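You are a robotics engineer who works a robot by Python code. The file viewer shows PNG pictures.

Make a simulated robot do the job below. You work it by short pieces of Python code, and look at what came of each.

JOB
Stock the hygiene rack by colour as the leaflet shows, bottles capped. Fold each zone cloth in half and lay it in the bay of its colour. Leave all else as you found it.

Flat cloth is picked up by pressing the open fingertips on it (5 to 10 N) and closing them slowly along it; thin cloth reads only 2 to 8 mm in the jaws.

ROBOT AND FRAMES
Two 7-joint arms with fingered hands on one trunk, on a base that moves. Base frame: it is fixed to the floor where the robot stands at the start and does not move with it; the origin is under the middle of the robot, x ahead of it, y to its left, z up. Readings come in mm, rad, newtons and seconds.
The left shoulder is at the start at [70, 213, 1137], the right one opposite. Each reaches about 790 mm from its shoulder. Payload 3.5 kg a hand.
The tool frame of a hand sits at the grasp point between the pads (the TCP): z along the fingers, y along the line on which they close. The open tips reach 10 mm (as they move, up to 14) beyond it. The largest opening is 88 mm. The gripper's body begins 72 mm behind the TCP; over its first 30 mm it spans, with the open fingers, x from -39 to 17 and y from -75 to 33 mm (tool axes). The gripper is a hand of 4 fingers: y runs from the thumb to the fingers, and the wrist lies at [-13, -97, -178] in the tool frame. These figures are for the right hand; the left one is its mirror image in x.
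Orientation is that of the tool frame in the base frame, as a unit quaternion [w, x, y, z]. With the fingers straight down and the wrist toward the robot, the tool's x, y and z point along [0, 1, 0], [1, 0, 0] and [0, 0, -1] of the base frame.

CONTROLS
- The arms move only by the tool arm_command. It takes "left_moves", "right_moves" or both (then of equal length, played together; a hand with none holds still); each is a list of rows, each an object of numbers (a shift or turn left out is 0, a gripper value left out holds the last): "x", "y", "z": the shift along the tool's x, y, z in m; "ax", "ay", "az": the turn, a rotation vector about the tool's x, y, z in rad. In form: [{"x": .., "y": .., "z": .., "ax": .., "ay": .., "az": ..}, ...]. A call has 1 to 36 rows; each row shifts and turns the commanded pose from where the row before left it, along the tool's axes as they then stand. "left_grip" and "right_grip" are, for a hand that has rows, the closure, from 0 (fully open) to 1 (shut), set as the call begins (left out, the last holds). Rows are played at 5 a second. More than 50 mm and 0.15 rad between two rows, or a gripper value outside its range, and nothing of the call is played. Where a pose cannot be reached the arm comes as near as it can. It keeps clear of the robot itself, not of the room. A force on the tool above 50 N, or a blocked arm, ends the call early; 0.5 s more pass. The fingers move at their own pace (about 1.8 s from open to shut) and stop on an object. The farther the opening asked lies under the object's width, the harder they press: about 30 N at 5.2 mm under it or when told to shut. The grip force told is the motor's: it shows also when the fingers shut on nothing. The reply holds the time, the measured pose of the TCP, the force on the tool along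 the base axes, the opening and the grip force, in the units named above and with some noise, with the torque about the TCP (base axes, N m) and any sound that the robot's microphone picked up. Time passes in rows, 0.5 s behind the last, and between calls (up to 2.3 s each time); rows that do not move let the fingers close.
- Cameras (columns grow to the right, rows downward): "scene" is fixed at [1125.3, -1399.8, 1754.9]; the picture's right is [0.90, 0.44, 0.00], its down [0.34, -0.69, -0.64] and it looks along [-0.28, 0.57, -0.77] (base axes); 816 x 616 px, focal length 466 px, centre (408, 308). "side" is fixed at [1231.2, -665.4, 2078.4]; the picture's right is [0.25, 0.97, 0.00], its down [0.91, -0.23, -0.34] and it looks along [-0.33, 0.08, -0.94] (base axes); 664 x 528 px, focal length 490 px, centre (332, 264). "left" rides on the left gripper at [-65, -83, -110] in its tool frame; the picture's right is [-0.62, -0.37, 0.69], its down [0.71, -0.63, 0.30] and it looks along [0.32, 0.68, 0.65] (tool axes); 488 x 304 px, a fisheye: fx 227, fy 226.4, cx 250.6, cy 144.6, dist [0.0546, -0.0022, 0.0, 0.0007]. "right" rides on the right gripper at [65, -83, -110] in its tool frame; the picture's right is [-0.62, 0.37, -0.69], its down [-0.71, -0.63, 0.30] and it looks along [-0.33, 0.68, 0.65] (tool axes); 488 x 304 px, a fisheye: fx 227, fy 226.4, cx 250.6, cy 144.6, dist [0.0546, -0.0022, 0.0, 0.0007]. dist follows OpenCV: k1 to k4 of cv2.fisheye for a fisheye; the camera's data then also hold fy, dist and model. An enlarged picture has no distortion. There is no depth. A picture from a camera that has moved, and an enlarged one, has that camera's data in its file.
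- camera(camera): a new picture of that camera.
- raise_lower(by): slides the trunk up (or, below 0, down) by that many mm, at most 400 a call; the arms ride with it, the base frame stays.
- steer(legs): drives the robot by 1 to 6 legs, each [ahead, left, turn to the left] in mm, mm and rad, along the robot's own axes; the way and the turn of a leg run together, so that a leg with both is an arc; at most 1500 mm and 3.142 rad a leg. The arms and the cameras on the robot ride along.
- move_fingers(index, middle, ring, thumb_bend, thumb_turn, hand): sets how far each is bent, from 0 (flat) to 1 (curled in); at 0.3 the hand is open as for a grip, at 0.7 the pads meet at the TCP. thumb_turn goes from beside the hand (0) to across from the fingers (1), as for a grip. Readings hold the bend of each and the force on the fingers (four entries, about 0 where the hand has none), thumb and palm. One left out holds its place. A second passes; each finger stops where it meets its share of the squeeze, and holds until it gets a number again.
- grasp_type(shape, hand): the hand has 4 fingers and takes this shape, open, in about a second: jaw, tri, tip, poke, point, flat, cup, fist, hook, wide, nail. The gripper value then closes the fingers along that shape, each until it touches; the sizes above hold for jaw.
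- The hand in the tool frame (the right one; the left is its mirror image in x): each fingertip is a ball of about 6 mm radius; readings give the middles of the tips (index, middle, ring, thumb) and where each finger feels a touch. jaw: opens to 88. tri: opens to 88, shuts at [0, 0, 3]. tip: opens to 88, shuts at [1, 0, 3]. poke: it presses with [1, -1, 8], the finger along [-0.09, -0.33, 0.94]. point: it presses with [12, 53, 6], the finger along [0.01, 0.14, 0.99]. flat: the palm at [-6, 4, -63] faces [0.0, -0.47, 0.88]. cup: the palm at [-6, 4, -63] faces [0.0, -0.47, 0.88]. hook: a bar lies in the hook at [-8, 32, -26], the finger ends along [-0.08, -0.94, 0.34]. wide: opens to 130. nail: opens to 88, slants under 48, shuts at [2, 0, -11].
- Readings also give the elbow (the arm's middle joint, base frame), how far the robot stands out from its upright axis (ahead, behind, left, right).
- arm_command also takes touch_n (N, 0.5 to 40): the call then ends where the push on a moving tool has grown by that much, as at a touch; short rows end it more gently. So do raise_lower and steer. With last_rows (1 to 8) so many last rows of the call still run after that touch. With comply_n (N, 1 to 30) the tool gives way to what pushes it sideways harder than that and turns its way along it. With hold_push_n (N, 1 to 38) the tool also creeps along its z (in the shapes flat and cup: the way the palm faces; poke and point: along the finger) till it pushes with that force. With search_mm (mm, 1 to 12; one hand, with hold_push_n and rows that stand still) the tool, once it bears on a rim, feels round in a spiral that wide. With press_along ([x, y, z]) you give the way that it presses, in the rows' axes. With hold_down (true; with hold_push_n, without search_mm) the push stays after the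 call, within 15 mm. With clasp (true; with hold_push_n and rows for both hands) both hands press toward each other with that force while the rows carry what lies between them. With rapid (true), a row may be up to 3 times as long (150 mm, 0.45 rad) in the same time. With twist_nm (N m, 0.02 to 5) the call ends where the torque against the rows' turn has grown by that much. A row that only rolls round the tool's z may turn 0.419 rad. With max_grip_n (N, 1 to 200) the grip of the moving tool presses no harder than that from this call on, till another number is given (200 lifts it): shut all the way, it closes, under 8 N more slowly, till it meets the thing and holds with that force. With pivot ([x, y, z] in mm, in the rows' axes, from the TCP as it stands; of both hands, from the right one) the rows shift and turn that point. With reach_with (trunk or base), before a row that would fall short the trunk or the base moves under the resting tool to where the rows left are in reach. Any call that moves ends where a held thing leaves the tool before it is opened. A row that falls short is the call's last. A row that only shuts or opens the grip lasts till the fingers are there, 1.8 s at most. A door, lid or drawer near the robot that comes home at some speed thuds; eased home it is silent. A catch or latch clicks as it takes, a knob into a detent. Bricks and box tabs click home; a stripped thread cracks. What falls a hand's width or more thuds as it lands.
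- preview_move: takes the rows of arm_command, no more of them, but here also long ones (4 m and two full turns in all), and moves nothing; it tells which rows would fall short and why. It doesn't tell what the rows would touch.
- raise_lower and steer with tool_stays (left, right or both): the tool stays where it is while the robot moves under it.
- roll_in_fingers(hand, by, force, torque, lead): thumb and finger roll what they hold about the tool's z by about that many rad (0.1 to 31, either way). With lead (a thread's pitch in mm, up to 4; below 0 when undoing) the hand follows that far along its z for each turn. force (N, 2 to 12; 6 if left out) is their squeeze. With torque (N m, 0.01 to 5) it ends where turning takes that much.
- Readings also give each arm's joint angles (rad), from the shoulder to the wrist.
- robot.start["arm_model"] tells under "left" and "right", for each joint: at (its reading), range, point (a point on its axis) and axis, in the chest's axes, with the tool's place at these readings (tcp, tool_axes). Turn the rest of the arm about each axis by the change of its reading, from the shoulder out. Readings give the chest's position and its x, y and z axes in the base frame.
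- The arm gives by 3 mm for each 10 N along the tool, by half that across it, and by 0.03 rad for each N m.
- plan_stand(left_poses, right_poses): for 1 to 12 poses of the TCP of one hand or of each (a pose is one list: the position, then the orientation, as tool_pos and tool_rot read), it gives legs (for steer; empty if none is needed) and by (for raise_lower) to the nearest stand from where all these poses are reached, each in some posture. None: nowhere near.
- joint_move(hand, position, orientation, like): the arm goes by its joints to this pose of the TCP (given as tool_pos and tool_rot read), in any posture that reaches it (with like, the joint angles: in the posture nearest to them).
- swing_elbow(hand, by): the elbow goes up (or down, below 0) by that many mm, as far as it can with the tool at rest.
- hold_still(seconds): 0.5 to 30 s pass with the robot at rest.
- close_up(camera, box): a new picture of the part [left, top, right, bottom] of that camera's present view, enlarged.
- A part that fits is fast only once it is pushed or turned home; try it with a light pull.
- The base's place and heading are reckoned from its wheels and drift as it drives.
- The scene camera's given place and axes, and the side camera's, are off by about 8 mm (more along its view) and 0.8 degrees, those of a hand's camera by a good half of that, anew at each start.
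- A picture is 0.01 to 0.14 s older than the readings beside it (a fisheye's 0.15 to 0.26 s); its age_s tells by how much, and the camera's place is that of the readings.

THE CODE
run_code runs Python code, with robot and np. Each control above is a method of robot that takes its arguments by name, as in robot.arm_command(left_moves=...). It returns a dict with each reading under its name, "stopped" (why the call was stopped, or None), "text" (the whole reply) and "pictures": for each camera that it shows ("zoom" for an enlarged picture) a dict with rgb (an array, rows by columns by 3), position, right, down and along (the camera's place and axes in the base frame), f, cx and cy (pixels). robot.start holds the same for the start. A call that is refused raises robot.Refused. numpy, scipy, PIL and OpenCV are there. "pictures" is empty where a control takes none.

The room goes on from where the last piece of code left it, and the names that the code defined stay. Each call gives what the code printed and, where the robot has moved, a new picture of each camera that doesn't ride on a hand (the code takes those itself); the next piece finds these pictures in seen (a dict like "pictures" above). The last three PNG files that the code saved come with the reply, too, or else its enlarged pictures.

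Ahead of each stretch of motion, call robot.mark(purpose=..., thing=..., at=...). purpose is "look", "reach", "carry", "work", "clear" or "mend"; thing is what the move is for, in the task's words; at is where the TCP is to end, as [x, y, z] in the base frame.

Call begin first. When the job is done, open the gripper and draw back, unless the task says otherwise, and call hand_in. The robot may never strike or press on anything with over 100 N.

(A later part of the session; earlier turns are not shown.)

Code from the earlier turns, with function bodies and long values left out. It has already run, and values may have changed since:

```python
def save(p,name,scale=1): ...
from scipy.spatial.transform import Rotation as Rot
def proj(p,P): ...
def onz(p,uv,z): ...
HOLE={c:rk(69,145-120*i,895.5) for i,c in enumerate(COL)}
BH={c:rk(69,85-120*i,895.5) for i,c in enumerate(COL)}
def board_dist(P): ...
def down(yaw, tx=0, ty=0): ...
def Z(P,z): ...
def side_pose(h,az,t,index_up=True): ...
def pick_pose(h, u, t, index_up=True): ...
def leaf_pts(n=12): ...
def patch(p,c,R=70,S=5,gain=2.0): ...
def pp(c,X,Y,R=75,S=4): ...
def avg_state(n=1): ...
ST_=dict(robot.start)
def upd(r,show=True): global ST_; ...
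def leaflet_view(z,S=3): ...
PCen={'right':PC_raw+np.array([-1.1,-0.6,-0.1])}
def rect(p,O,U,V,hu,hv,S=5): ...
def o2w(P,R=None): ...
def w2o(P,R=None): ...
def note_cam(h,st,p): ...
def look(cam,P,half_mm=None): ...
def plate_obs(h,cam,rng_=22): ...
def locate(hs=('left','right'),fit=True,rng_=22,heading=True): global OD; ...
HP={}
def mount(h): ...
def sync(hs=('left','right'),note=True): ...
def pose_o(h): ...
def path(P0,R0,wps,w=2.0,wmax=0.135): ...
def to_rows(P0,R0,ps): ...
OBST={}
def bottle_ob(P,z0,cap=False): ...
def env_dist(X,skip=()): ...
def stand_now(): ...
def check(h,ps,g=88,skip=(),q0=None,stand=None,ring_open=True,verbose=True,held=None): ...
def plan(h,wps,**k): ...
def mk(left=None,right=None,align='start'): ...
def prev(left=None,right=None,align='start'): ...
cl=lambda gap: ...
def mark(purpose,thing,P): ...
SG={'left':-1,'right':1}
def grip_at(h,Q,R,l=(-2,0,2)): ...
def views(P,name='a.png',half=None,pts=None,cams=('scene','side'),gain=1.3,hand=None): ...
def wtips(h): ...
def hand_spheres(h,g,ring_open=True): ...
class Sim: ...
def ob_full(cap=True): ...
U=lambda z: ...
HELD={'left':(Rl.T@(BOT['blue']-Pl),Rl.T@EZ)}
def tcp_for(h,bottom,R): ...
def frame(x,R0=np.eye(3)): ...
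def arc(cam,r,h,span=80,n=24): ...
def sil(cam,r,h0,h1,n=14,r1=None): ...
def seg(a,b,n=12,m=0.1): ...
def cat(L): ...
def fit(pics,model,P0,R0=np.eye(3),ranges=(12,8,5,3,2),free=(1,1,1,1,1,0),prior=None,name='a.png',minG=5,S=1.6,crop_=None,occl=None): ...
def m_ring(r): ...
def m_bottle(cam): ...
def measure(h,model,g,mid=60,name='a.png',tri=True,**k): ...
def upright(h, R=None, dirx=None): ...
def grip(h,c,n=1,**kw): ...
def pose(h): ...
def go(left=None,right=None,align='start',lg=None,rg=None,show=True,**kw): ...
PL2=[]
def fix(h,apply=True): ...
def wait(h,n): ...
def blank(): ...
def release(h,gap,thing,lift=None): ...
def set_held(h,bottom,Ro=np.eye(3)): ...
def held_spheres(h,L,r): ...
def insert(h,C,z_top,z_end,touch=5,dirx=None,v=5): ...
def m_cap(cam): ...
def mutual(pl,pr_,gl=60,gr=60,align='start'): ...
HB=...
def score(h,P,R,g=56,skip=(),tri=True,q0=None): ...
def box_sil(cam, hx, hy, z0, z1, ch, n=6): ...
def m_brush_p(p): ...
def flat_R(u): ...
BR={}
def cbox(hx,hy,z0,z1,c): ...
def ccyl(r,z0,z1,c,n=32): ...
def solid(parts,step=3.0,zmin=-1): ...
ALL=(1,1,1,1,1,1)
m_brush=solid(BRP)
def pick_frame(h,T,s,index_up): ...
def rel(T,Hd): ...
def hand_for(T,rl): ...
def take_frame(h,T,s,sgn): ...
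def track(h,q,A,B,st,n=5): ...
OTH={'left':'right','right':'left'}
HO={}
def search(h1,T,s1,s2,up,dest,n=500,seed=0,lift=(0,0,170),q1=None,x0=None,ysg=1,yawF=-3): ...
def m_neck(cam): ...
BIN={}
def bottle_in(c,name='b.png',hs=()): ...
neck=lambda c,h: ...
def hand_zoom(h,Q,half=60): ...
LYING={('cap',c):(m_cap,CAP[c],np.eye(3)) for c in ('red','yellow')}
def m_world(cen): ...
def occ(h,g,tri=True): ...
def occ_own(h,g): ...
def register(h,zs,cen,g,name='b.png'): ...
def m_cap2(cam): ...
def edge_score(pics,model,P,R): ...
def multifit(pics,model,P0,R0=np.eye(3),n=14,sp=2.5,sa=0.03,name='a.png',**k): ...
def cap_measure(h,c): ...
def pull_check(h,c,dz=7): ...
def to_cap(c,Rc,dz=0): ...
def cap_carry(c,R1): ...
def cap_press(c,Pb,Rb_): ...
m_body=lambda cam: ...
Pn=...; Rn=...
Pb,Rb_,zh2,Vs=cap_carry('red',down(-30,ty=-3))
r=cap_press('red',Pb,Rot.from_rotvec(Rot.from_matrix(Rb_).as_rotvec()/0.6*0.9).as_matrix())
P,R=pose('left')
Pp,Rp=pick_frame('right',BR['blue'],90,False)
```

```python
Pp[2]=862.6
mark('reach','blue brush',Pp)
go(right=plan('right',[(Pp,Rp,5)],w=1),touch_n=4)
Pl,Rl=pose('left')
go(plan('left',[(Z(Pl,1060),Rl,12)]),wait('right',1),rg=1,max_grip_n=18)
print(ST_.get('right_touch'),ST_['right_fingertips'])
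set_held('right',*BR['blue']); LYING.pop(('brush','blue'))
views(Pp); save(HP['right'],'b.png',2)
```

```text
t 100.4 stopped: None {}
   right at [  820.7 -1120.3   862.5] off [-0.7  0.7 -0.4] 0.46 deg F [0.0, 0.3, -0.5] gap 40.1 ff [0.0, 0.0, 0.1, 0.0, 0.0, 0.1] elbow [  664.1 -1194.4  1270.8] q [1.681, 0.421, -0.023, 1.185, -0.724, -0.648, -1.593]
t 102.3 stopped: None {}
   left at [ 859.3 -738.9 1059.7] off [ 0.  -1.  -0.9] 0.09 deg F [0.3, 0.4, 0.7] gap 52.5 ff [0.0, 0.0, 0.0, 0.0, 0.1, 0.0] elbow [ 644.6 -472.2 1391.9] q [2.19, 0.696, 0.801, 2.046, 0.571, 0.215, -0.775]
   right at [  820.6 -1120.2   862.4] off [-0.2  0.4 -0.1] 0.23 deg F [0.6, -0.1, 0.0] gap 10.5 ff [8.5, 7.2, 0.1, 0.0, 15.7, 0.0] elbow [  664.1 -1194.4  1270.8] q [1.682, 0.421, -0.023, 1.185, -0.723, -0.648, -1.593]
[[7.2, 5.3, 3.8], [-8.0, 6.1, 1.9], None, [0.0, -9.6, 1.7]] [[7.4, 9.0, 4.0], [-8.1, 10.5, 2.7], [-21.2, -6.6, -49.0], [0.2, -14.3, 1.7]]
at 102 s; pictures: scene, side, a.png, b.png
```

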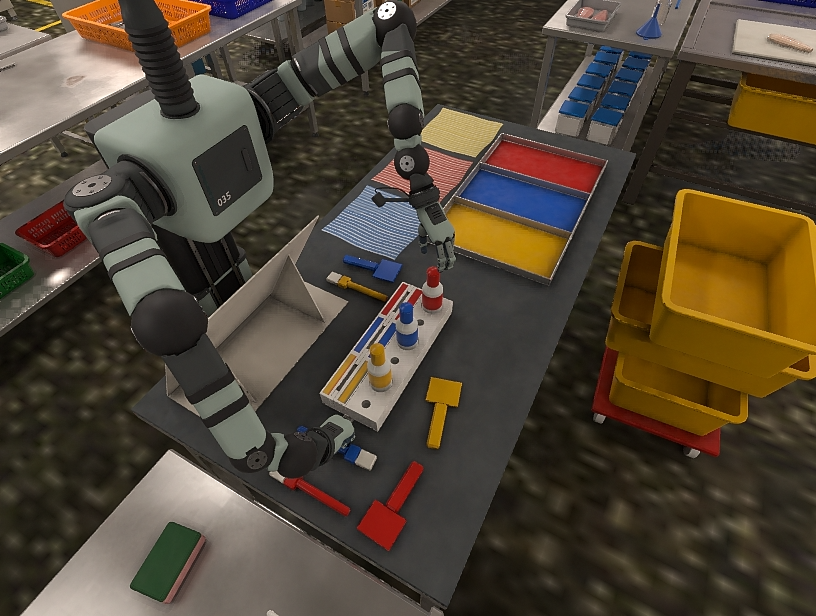

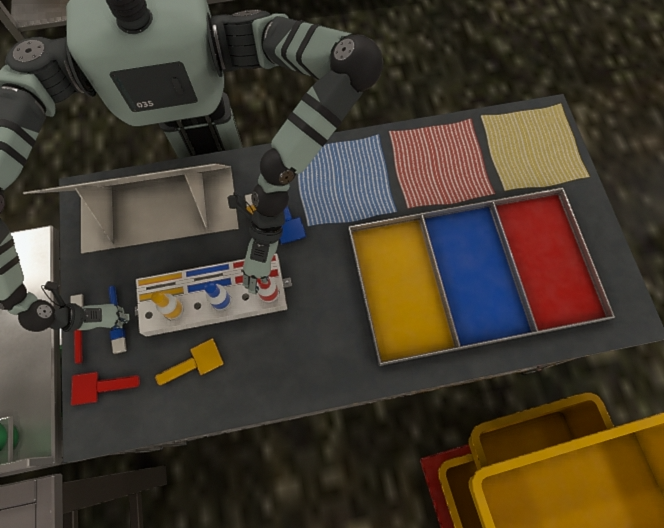

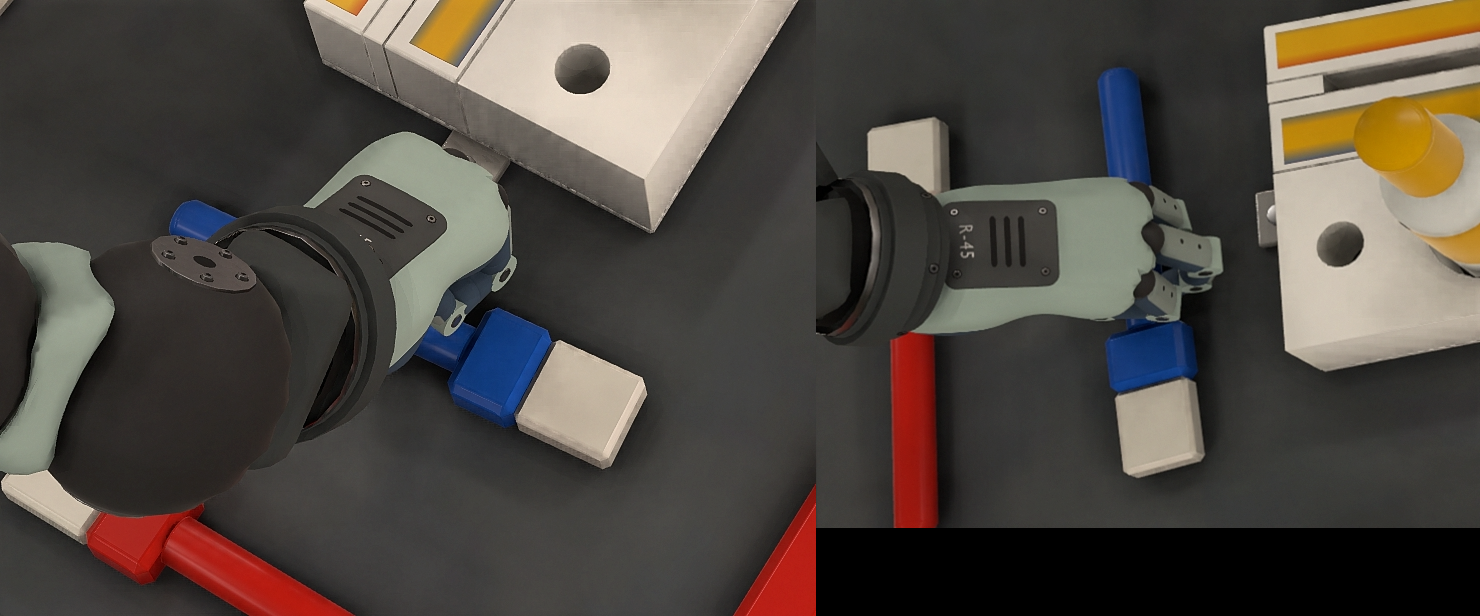

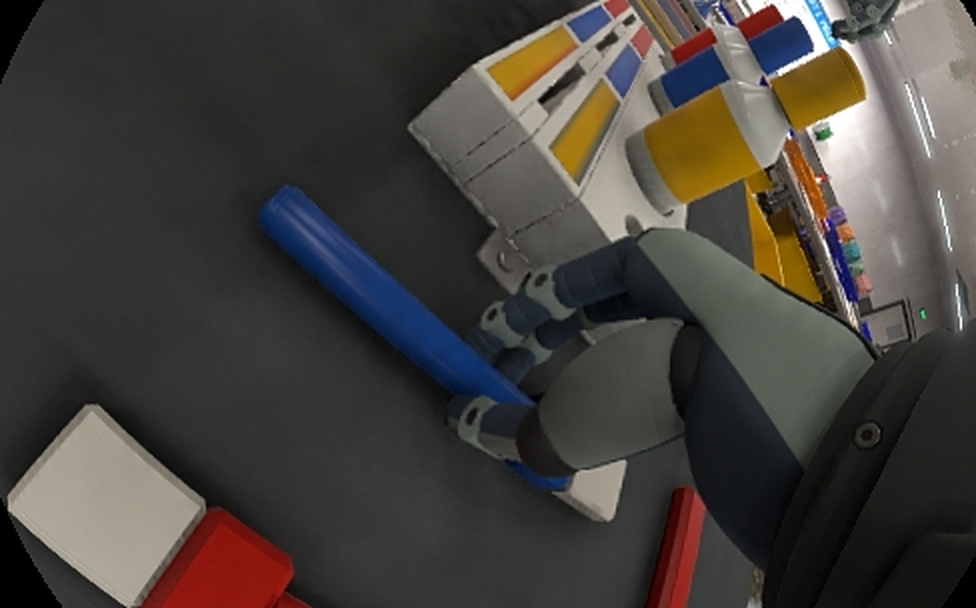

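```python
def thing(h):
    P,R=pose(h); return P+R@HELD[h][0],R@HELD[h][2]
def tool_measure(h,model,g,mid=90,others=(),name='a.png',n=8,half=105,extra=(),**k):
    b,Ro=thing(h); V=views(b+Ro[:,2]*mid,name='v.png',half=half)
    o=[occ(h,g)]+[occ(hh,gg) for hh,gg in others]; o=(np.vstack([a[0] for a in o]),np.concatenate([a[1] for a in o])-1)
    kw=dict(free=ALL,occl=o,prior=[6,6,6,8,8,8],ranges=(16,9,5,3,2),S=1.8); kw.update(k)
    Pb,Rb_=multifit(list(V.values())+list(extra),model,b,Ro,n=n,sp=2.5,sa=0.03,name=name,**kw)
    print('   vs expected',Pb-b,'turned deg',np.degrees(Rot.from_matrix(Rb_@Ro.T).as_rotvec()),'x',np.round(Rb_[:,0],3).tolist())
    set_held(h,Pb,Rb_); return Pb,Rb_
Pb,Rb_=tool_measure('right',m_brush,14)
def held_of(h,kind):
    b,u,Ro=HELD[h]
    L=[((0,0,s),8) for s in (8,35,60,85,108)]+[((x,0,s),10) for x in (-8,8) for s in (125,147,167)] if kind=='brush' else [((x,0,s),6) for x in (-29,-10,10,29) for s in (5,30,55)]+[((0,0,s),13) for s in (72,97,122,148)]
    return b+np.array([l[0] for l in L],float)@Ro.T,np.array([l[1] for l in L],float)
def pass_plan(h1,kind,Tt,s2,ysg,lift=60,via=None,via2=None,back=40,g2=46,delay=None):
    h2=OTH[h1]; P1,R1=pose(h1); B=hand_for(Tt,(HELD[h1][0],HELD[h1][2])); Cc=take_frame(h2,Tt,s2,ysg); Cp=(Cc[0]-Cc[1][:,2]*back,Cc[1])
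    p1=plan(h1,[(P1+U(25),R1,18),(P1+U(lift),R1,35)]+(via or [])+[B])
    p2=plan(h2,(via2 or [])+[(Cp[0]-Cc[1][:,2]*25,Cp[1]),(Cp[0],Cp[1],20)])
    p2=wait(h2,max(0,len(p1)+1-len(p2)) if delay is None else delay)+p2
    n=max(len(p1),len(p2))+1; p1=p1+p1[-1:]*(n-len(p1)); p2=p2+p2[-1:]*(n-len(p2))
    hs=held_of(h1,kind); check(h1,p1,g=16,ring_open=False,held=hs); check(h2,p2,g=g2,ring_open=False)
    c,r_=hand_spheres(h2,g2,False)
    print('thing to taker',round(min((np.linalg.norm((a[0]+hs[0]@a[1].T)[:,None]-(b[0]+c@b[1].T)[None],axis=2)-hs[1][:,None]-r_[None]).min() for a,b in zip(p1,p2))))
    d={h1:p1,h2:p2}; mutual(d['left'],d['right'],*((16,g2) if h1=='left' else (g2,16)))
    full={h1:p1+p1[-1:],h2:p2+[Cc]}
    if len(p1)<36: prev(full['left'],full['right'])
    return d,B,Cc
Tt=HO['br blue',False,-1][0][2]
d,B,Cc=pass_plan('right','brush',Tt,162,-1,lift=130,via2=[(np.array([860,-780,1130.]),pose('left')[1])])
```

```text
[(np.float64(42.0), [731.3, -1125.0, 860.4]), (np.float64(42.0), [731.3, -1125.0, 860.4]), (np.float64(42.0), [731.3, -1125.0, 860.4]), (np.float64(42.0), [731.3, -1125.0, 860.4])]
fit [  731.3 -1125.    860.4] axis [0.9999, 0.0104, 0.0018] n [67, 92] inl 0.92 sd [0.12, 0.12, 0.29, 1.46, 0.22, 0.09]
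   vs expected [ 0.3 -9.1  0.2] turned deg [ 8.9 -0.3  3.6] x [-0.011, 0.988, 0.155]
right 17 rows; ik err 0.0 arm-stand 99 lim 0.30 {'table': (4, 0), 'rack': (27, 0)} q end [2.64, -0.05, -0.21, 2.21, -0.74, 0.11, -2.34]
left 17 rows; ik err 0.1 arm-stand 186 lim 0.26 {'bottle red': (35, 0)} q end [2.1, -0.13, 1.03, 0.77, 1.02, -0.94, 0.06]
thing to taker 29
hand to hand (77, 15)
preview: every row is in reach
left
at 102 s; pictures: scene, side, v.png, a.png
```

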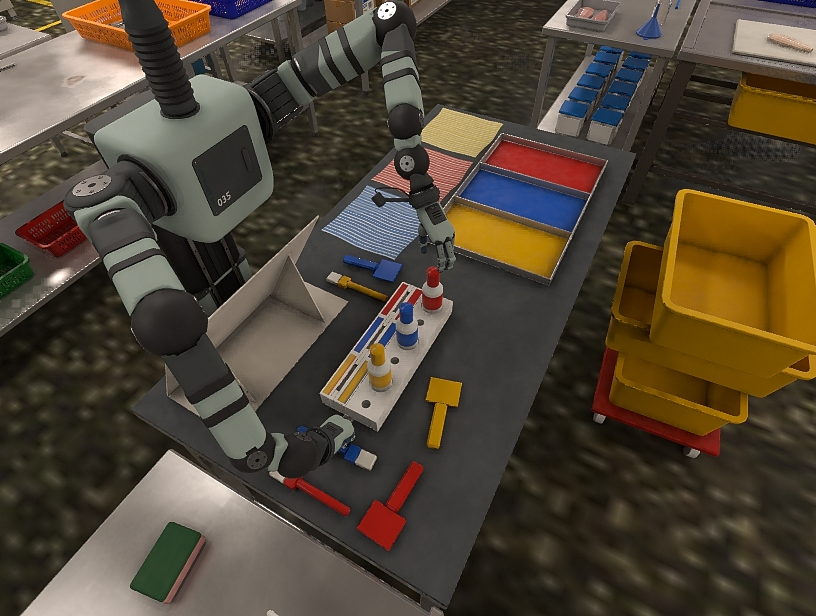

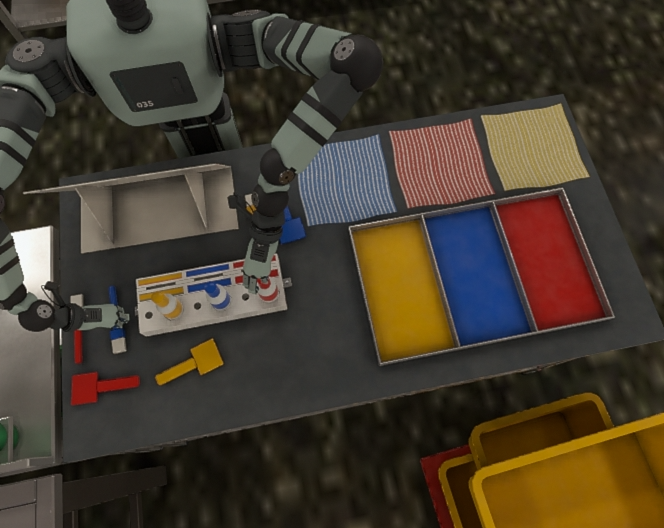

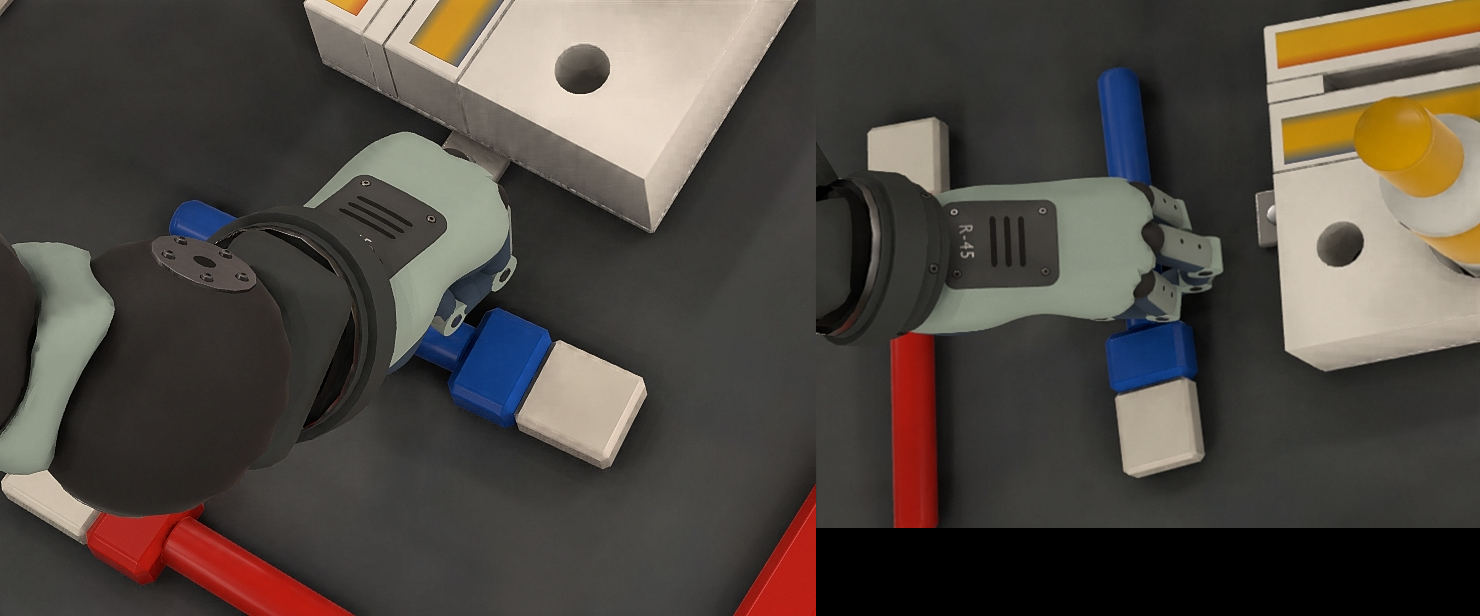

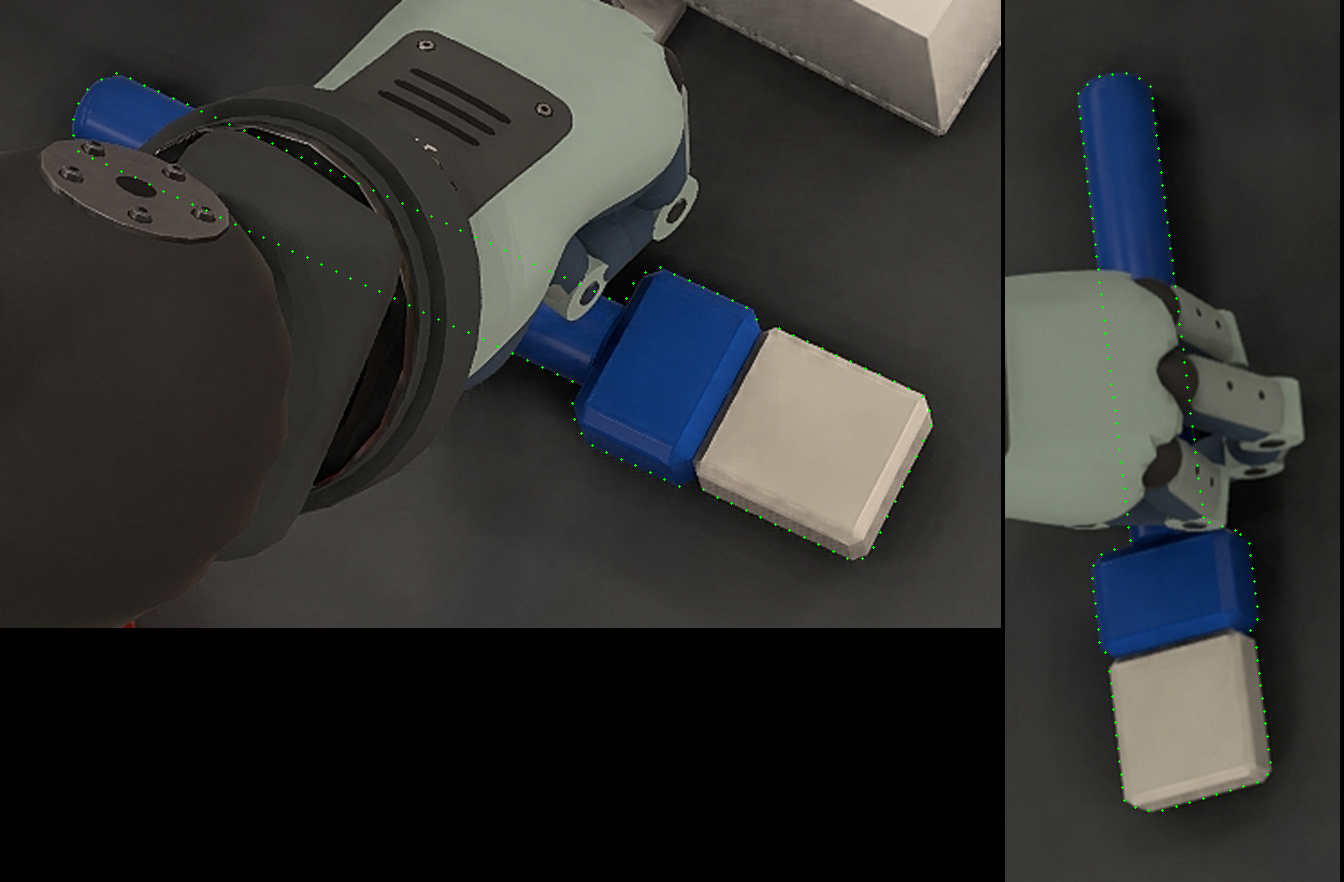

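```python
set_held('right',Pb,flat_R(Rb_[:,2]))
d,B,Cc=pass_plan('right','brush',Tt,162,-1,lift=130,via2=[(np.array([860,-780,1130.]),pose('left')[1])])
mark('carry','blue brush',B[0])
go(d['left'],d['right'],lg=cl(46))
fix('left'); fix('right')
Pb,Rb_=tool_measure('right',m_brush,14,others=[('left',46)])
save(HP['left'],'b.png',2)
```

```text
right 17 rows; ik err 0.1 arm-stand 99 lim 0.37 {'table': (5, 0), 'rack': (27, 0)} q end [2.6, 0.04, -0.24, 2.11, -0.83, -0.1, -2.37]
left 17 rows; ik err 0.1 arm-stand 186 lim 0.26 {'bottle red': (35, 0)} q end [2.1, -0.13, 1.03, 0.77, 1.02, -0.94, 0.06]
thing to taker 29
hand to hand (76, 15)
preview: every row is in reach
left 
t 104.3 stopped: stopped in row 8 (right hand): the held thing left the tool; the commanded pose is now the measured one {'heard': 'thud', 'stopped in row 8 (right hand)': 'the held thing left the tool; the commanded pose is now the measured one'}
   left at [ 868.  -803.7 1146.4] off [-27.2 146.2 -60.2] 53.63 deg F [0.3, 0.1, 0.5] gap 45.8 ff [0.1, 0.1, 0.0, 0.0, 0.0, 0.0] elbow [ 645.8 -527.  1438.9] q [2.306, 0.482, 0.97, 1.861, 0.759, -0.096, -0.443]
   right at [  821.6 -1109.8  1001.2] off [ -13.7 -103.8 -125. ] 54.82 deg F [-0.4, -0.5, 0.6] gap 0.3 ff [0.0, 0.0, 0.0, 0.0, 0.0, 0.1] elbow [  639.2 -1178.8  1400.4] q [2.157, 0.347, -0.202, 1.562, -0.749, -0.641, -1.614]
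left plate [('side', 0.96), ('scene', 0.94)] seen-expected [ 1.9  0.  -0.8] total bias [ 0.6 -1.3  0.5]
right plate [('side', 0.96), ('scene', 0.79)] seen-expected [-0.6 -0.6 -0.4] total bias [-2.   1.7  0.7]
[(np.float64(13.8), [745.8, -1103.3, 975.6]), (np.float64(12.8), [731.7, -1106.0, 991.5]), (np.float64(12.5), [726.2, -1114.1, 1002.0]), (np.float64(11.9), [726.2, -1115.4, 995.1])]
fit [  746.2 -1102.5   973.5] axis [0.9453, -0.1296, 0.2994] n [24, 10] inl 0.79 sd [0.5, 0.58, 1.24, 3.67, 1.01, 1.08]
   vs expected [ 13.8  16.9 -17.9] turned deg [ 34.6 -13.5  -3.9] x [-0.057, 0.838, 0.542]
at 104 s; pictures: scene, side, v.png, a.png, b.png
```

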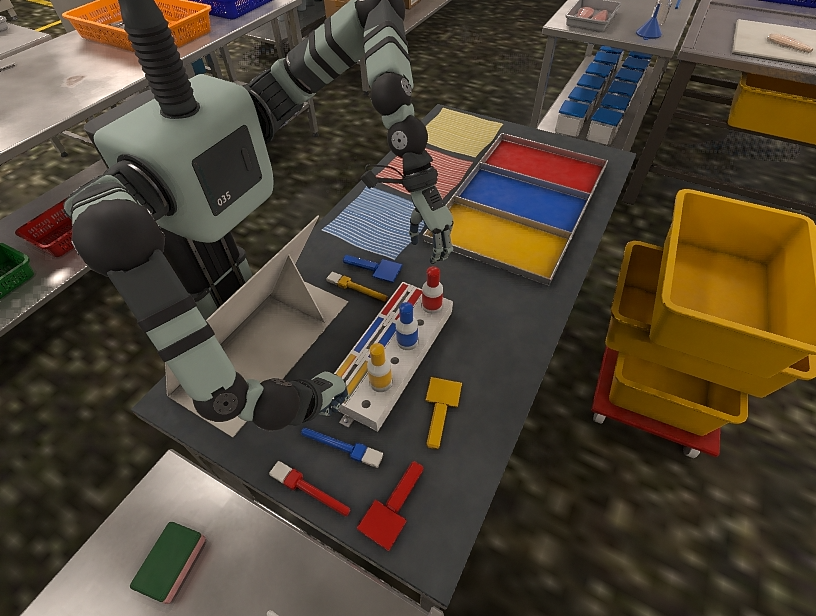

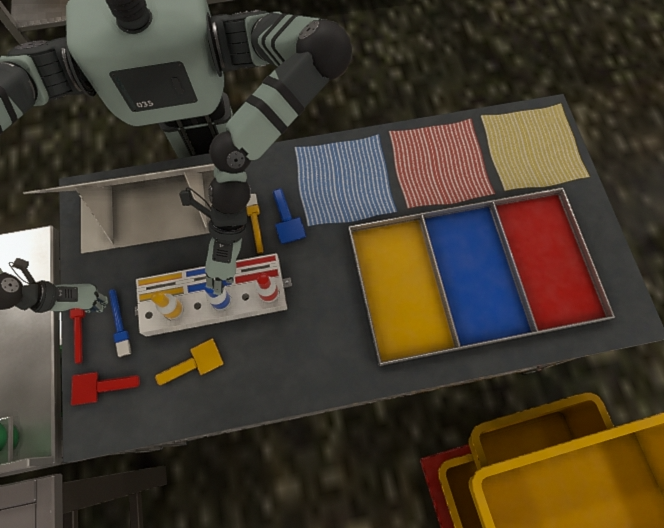

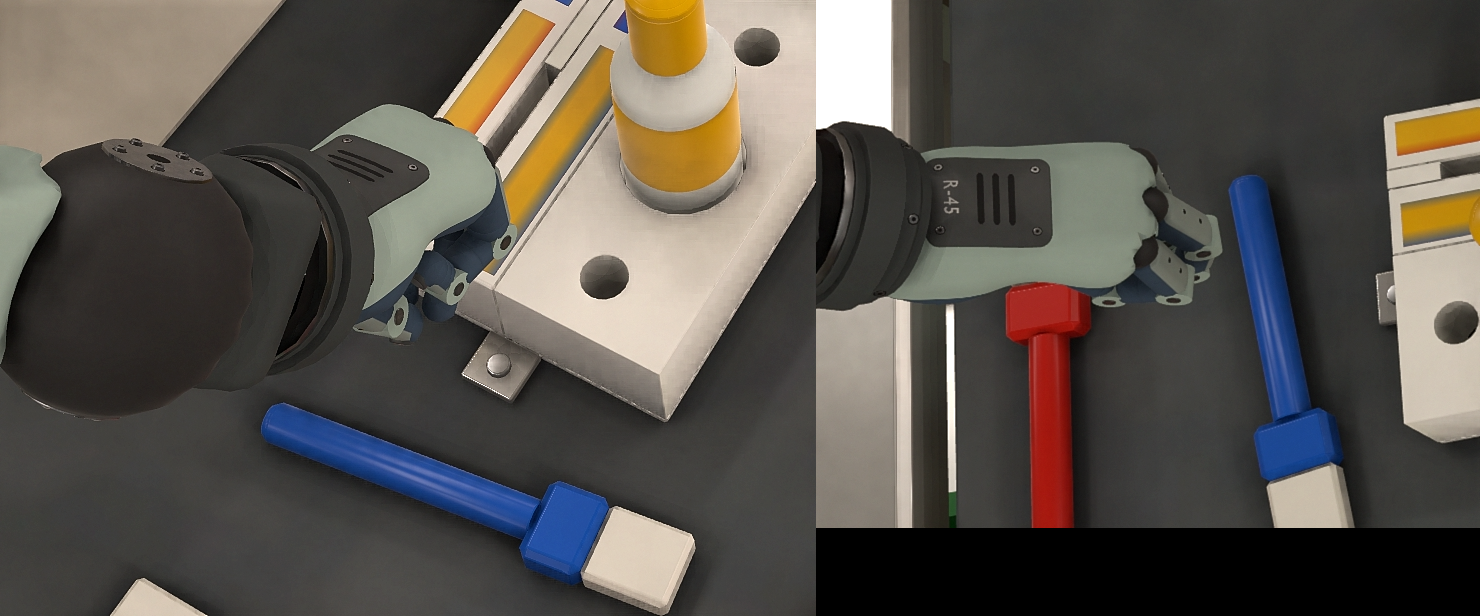

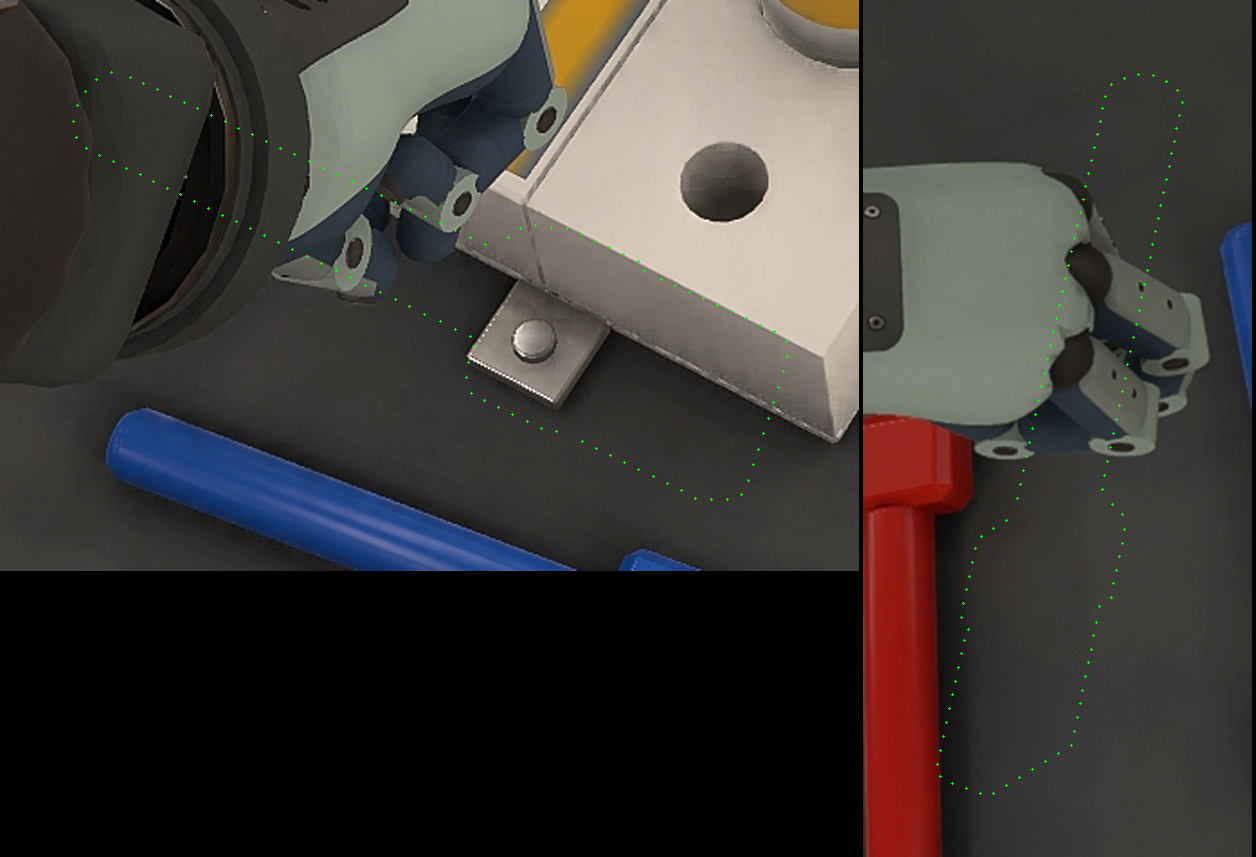

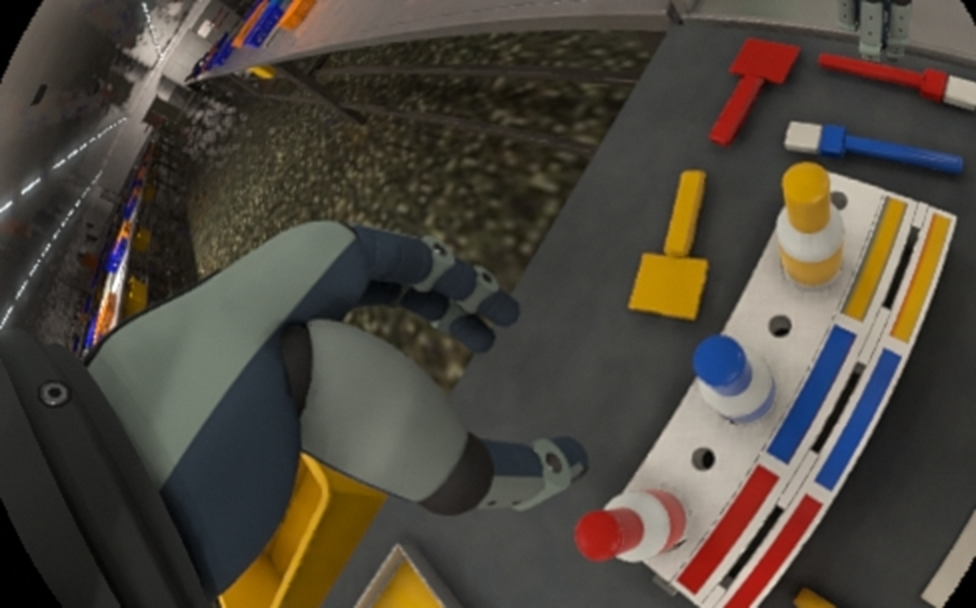

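```python
V=views(np.array([825,-1120,860.]),name='v.png',half=110)
P0_=onz(V['scene'],proj(V['scene'],np.array([735,-1128,860.])),860)
BR['blue']=multifit(list(V.values()),m_brush,np.array([737,-1129,860.3]),flat_R([1,0.12,0]),n=12,sp=4,sa=0.0,free=(1,1,1,0,0,1),prior=[10,10,1,1,1,10],ranges=(20,10,5,3,2),occl=occ('right',4),S=1.5)
LYING['brush','blue']=(m_brush,*BR['blue'])
def hand_gap(h1,up,s1,s2,ysg,g1=32,g2=30):
    T=(np.zeros(3),flat_R([1,0,0])); A=pick_frame(h1,T,s1,up); Cc=take_frame(OTH[h1],T,s2,ysg)
    c1,r1=hand_spheres(h1,g1,False); c2,r2=hand_spheres(OTH[h1],g2,False)
    return round((np.linalg.norm((A[0]+c1@A[1].T)[:,None]-(Cc[0]+c2@Cc[1].T)[None],axis=2)-r1[:,None]-r2[None]).min(),1)
for up in (True,False):
    for ysg in (1,-1): print('index up',up,ysg,[hand_gap('right',up,127.5,s2,ysg,g2=g2) for s2,g2 in ((163,34),(166,34),(166,14))])
```

```text
[(np.float64(59.0), [741.2, -1125.3, 860.3]), (np.float64(59.0), [741.2, -1125.3, 860.3]), (np.float64(59.0), [741.2, -1125.3, 860.3]), (np.float64(59.0), [741.2, -1125.3, 860.3])]
fit [  741.2 -1125.3   860.3] axis [0.9971, 0.0767, 0.0] n [132, 130] inl 0.89 sd [0.08, 0.07, 0.11, 0.09]
index up True 1 [np.float64(23.4), np.float64(25.9), np.float64(25.8)]
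index up True -1 [np.float64(26.9), np.float64(29.2), np.float64(26.5)]
index up False 1 [np.float64(5.4), np.float64(7.5), np.float64(15.1)]
index up False -1 [np.float64(6.4), np.float64(8.4), np.float64(15.7)]
at 104 s; pictures: v.png, a.png
```

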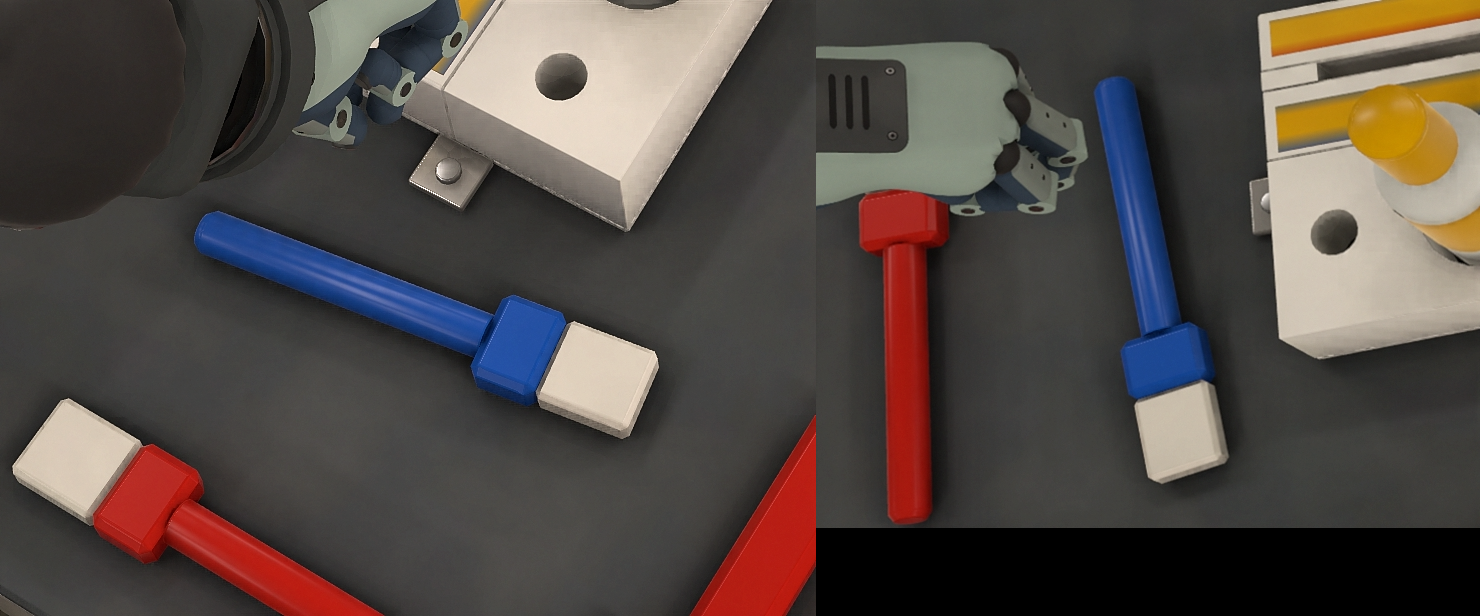

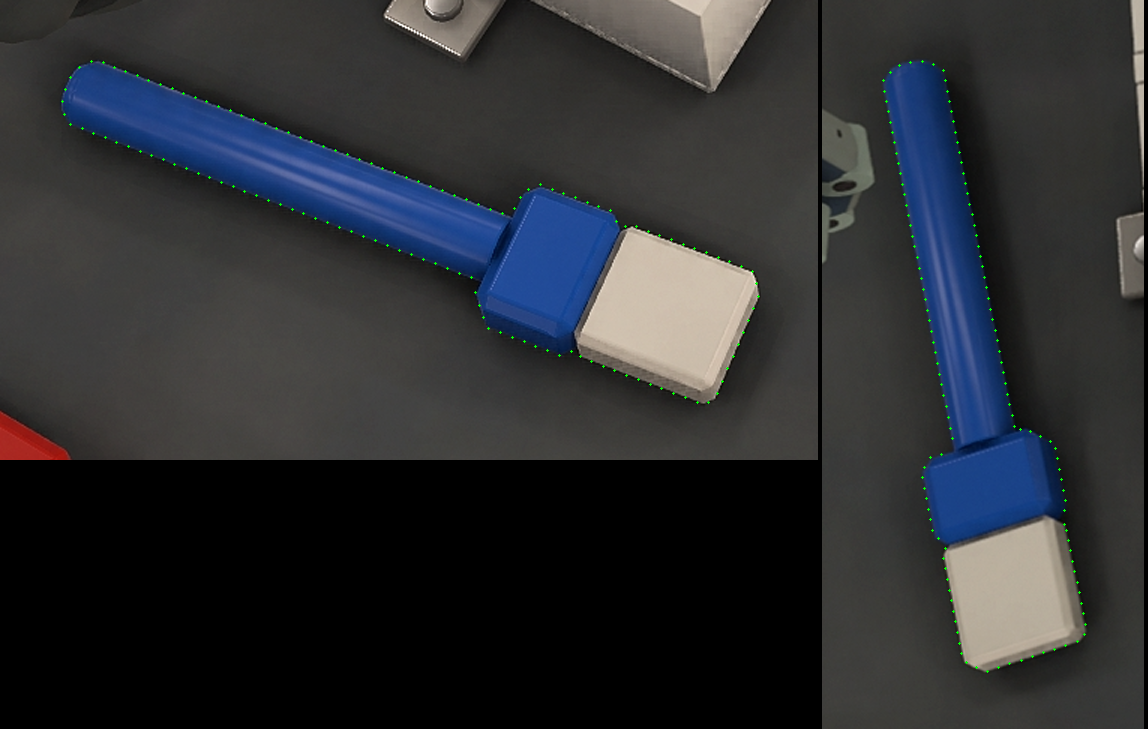

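```python
TILT=0
def pick_frame(h,T,s,index_up,t=None):
    t=TILT if t is None else t
    P,R=T; Rp=pick_pose(h,R[:,2],t,index_up); Pp=grip_at(h,P+R[:,2]*s,Rp,(-0.3,0,3))
    return Pp,Rp
def tip_low(h,P,R): return min((P+R@(np.array(l)*np.array([SG[h],1,1])))[2] for l in ((7,20,3.9),(-7.5,20,3.7),(0,-20,2.5)))-6
for TILT in (-10,-15,-20): print(TILT,[hand_gap('right',False,127.5,165,ysg,g2=34) for ysg in (1,-1)])
TILT=-15
HO['br blue']=search('right',BR['blue'],127.5,165,False,BH['blue'],ysg=-1,n=450,x0=HO['br blue',False,-1][0][1]+np.array([0,0,20,0,0,0]))
Pp,Rp=pick_frame('right',BR['blue'],127.5,False); print(Pp,tip_low('right',Pp,Rp))
Pr_,Rr_=pose('right')
pr_=plan('right',[(Pp+U(70),Rp,30),(Pp+U(14),Rp,18)])
check('right',pr_+[(Pp,Rp)],g=54,ring_open=False); prev(right=pr_); blank()
```

```text
-10 [np.float64(14.6), np.float64(15.3)]
-15 [np.float64(18.2), np.float64(18.8)]
-20 [np.float64(21.7), np.float64(22.3)]
  pick ([1.62, 0.41, -0.01, 1.08, -0.8, -0.54, -1.77], 87)
  cost 4.80 at [ 850.9 -986.  1143.7] u [0.54, 0.57, 0.62] n [-0.73, -0.05, 0.69] gap 15 q1 [2.57, 0.03, -0.24, 2.05, -0.94, -0.08, -2.52] q2 [1.98, -0.06, 1.26, 0.84, 1.16, -0.75, 0.02] stand 172 182
[  867.3 -1115.6   863.1] 851.503534586664
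right 9 rows; ik err 0.1 arm-stand 87 lim 0.67 {'table': (3, 8), 'rack': (9, 8)} q end [1.62, 0.41, -0.01, 1.08, -0.8, -0.54, -1.77]
preview: every row is in reach
right
at 104 s; pictures: scene, side, a.png
```

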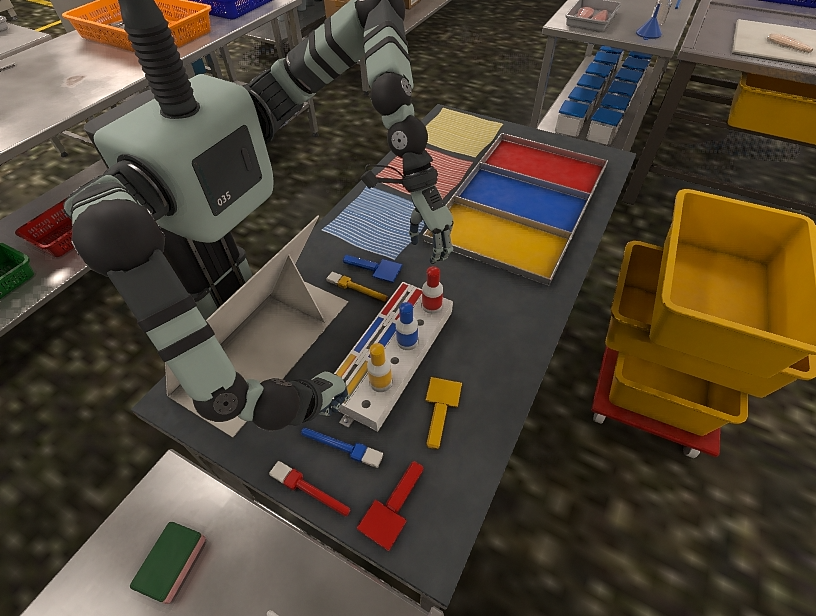

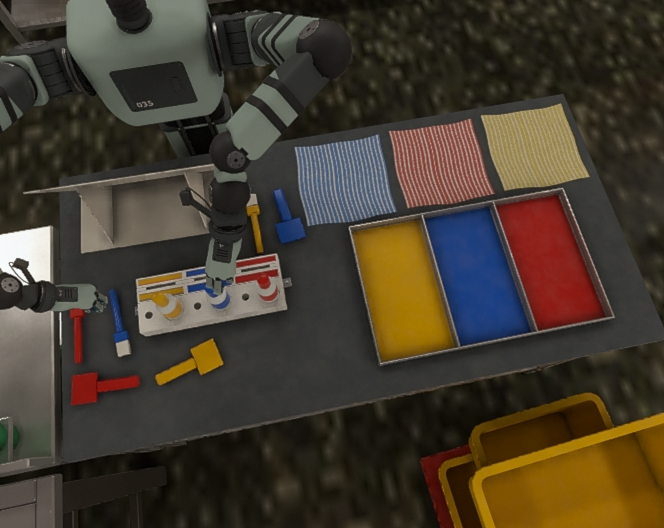

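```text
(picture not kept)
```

```python
dat=[d_ for d_ in PL2[7:] if d_[1]==2]
A=[];b_=[]
for h,n,bias,P,R in dat:
    M=np.diag([SG[h],1,1.]); th=np.array([-(P[1]+850),P[0]-850,0])/1000
    A.append(np.hstack([np.eye(3),R@M,th[:,None]])); b_.append(bias)
A=np.vstack(A); b_=np.concatenate(b_)
x=np.linalg.lstsq(np.vstack([A,np.diag([0.2]*3+[0.5]*3+[0.2])]),np.r_[b_,np.zeros(7)],rcond=None)[0]; print(len(dat),'shift',x[:3],'plate',x[3:6],'turn',x[6],'rms',np.std(A@x-b_))
dl=np.array([0,1.5,0])
for h in SG:
    PCen[h]=PCen[h]+dl; HB[h]=HB[h]-pose(h)[1]@dl
pr_=plan('right',[(Pp+U(70),Rp,30),(Pp+U(16),Rp,18)])
mark('mend','blue brush',Pp)
go(right=pr_+pr_[-1:],rg=cl(48)); fix('right'); print(pose('right')[0]-Pp,ST_['right_fingertips'])
views(Pp,pts=wtips('right')); save(HP['right'],'b.png',2)
```

```text
12 shift [-0.3  0.9  1.7] plate [1.3 1.1 0.7] turn -0.21708529581688596 rms 0.48440109070191845
t 106.3 stopped: None {}
   right at [  867.2 -1115.6   878.3] off [-0.3 -0.1 -2.3] 0.21 deg F [0.2, -0.9, 0.4] gap 46.6 ff [0.1, 0.1, 0.0, 0.0, 0.1, 0.0] elbow [  670.2 -1189.9  1274.4] q [1.688, 0.396, -0.044, 1.143, -0.806, -0.527, -1.765]
right plate [('side', 0.94), ('scene', 0.83)] seen-expected [-0.6  0.1 -0.3] total bias [-2.5  0.3  0.4]
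[-0.7  0.1 14.9] [[7.1, 30.9, 4.2], [-7.4, 29.8, 2.5], [-21.6, -6.7, -46.3], [0.2, -30.4, 2.3]]
at 106 s; pictures: scene, side, a.png, b.png
```

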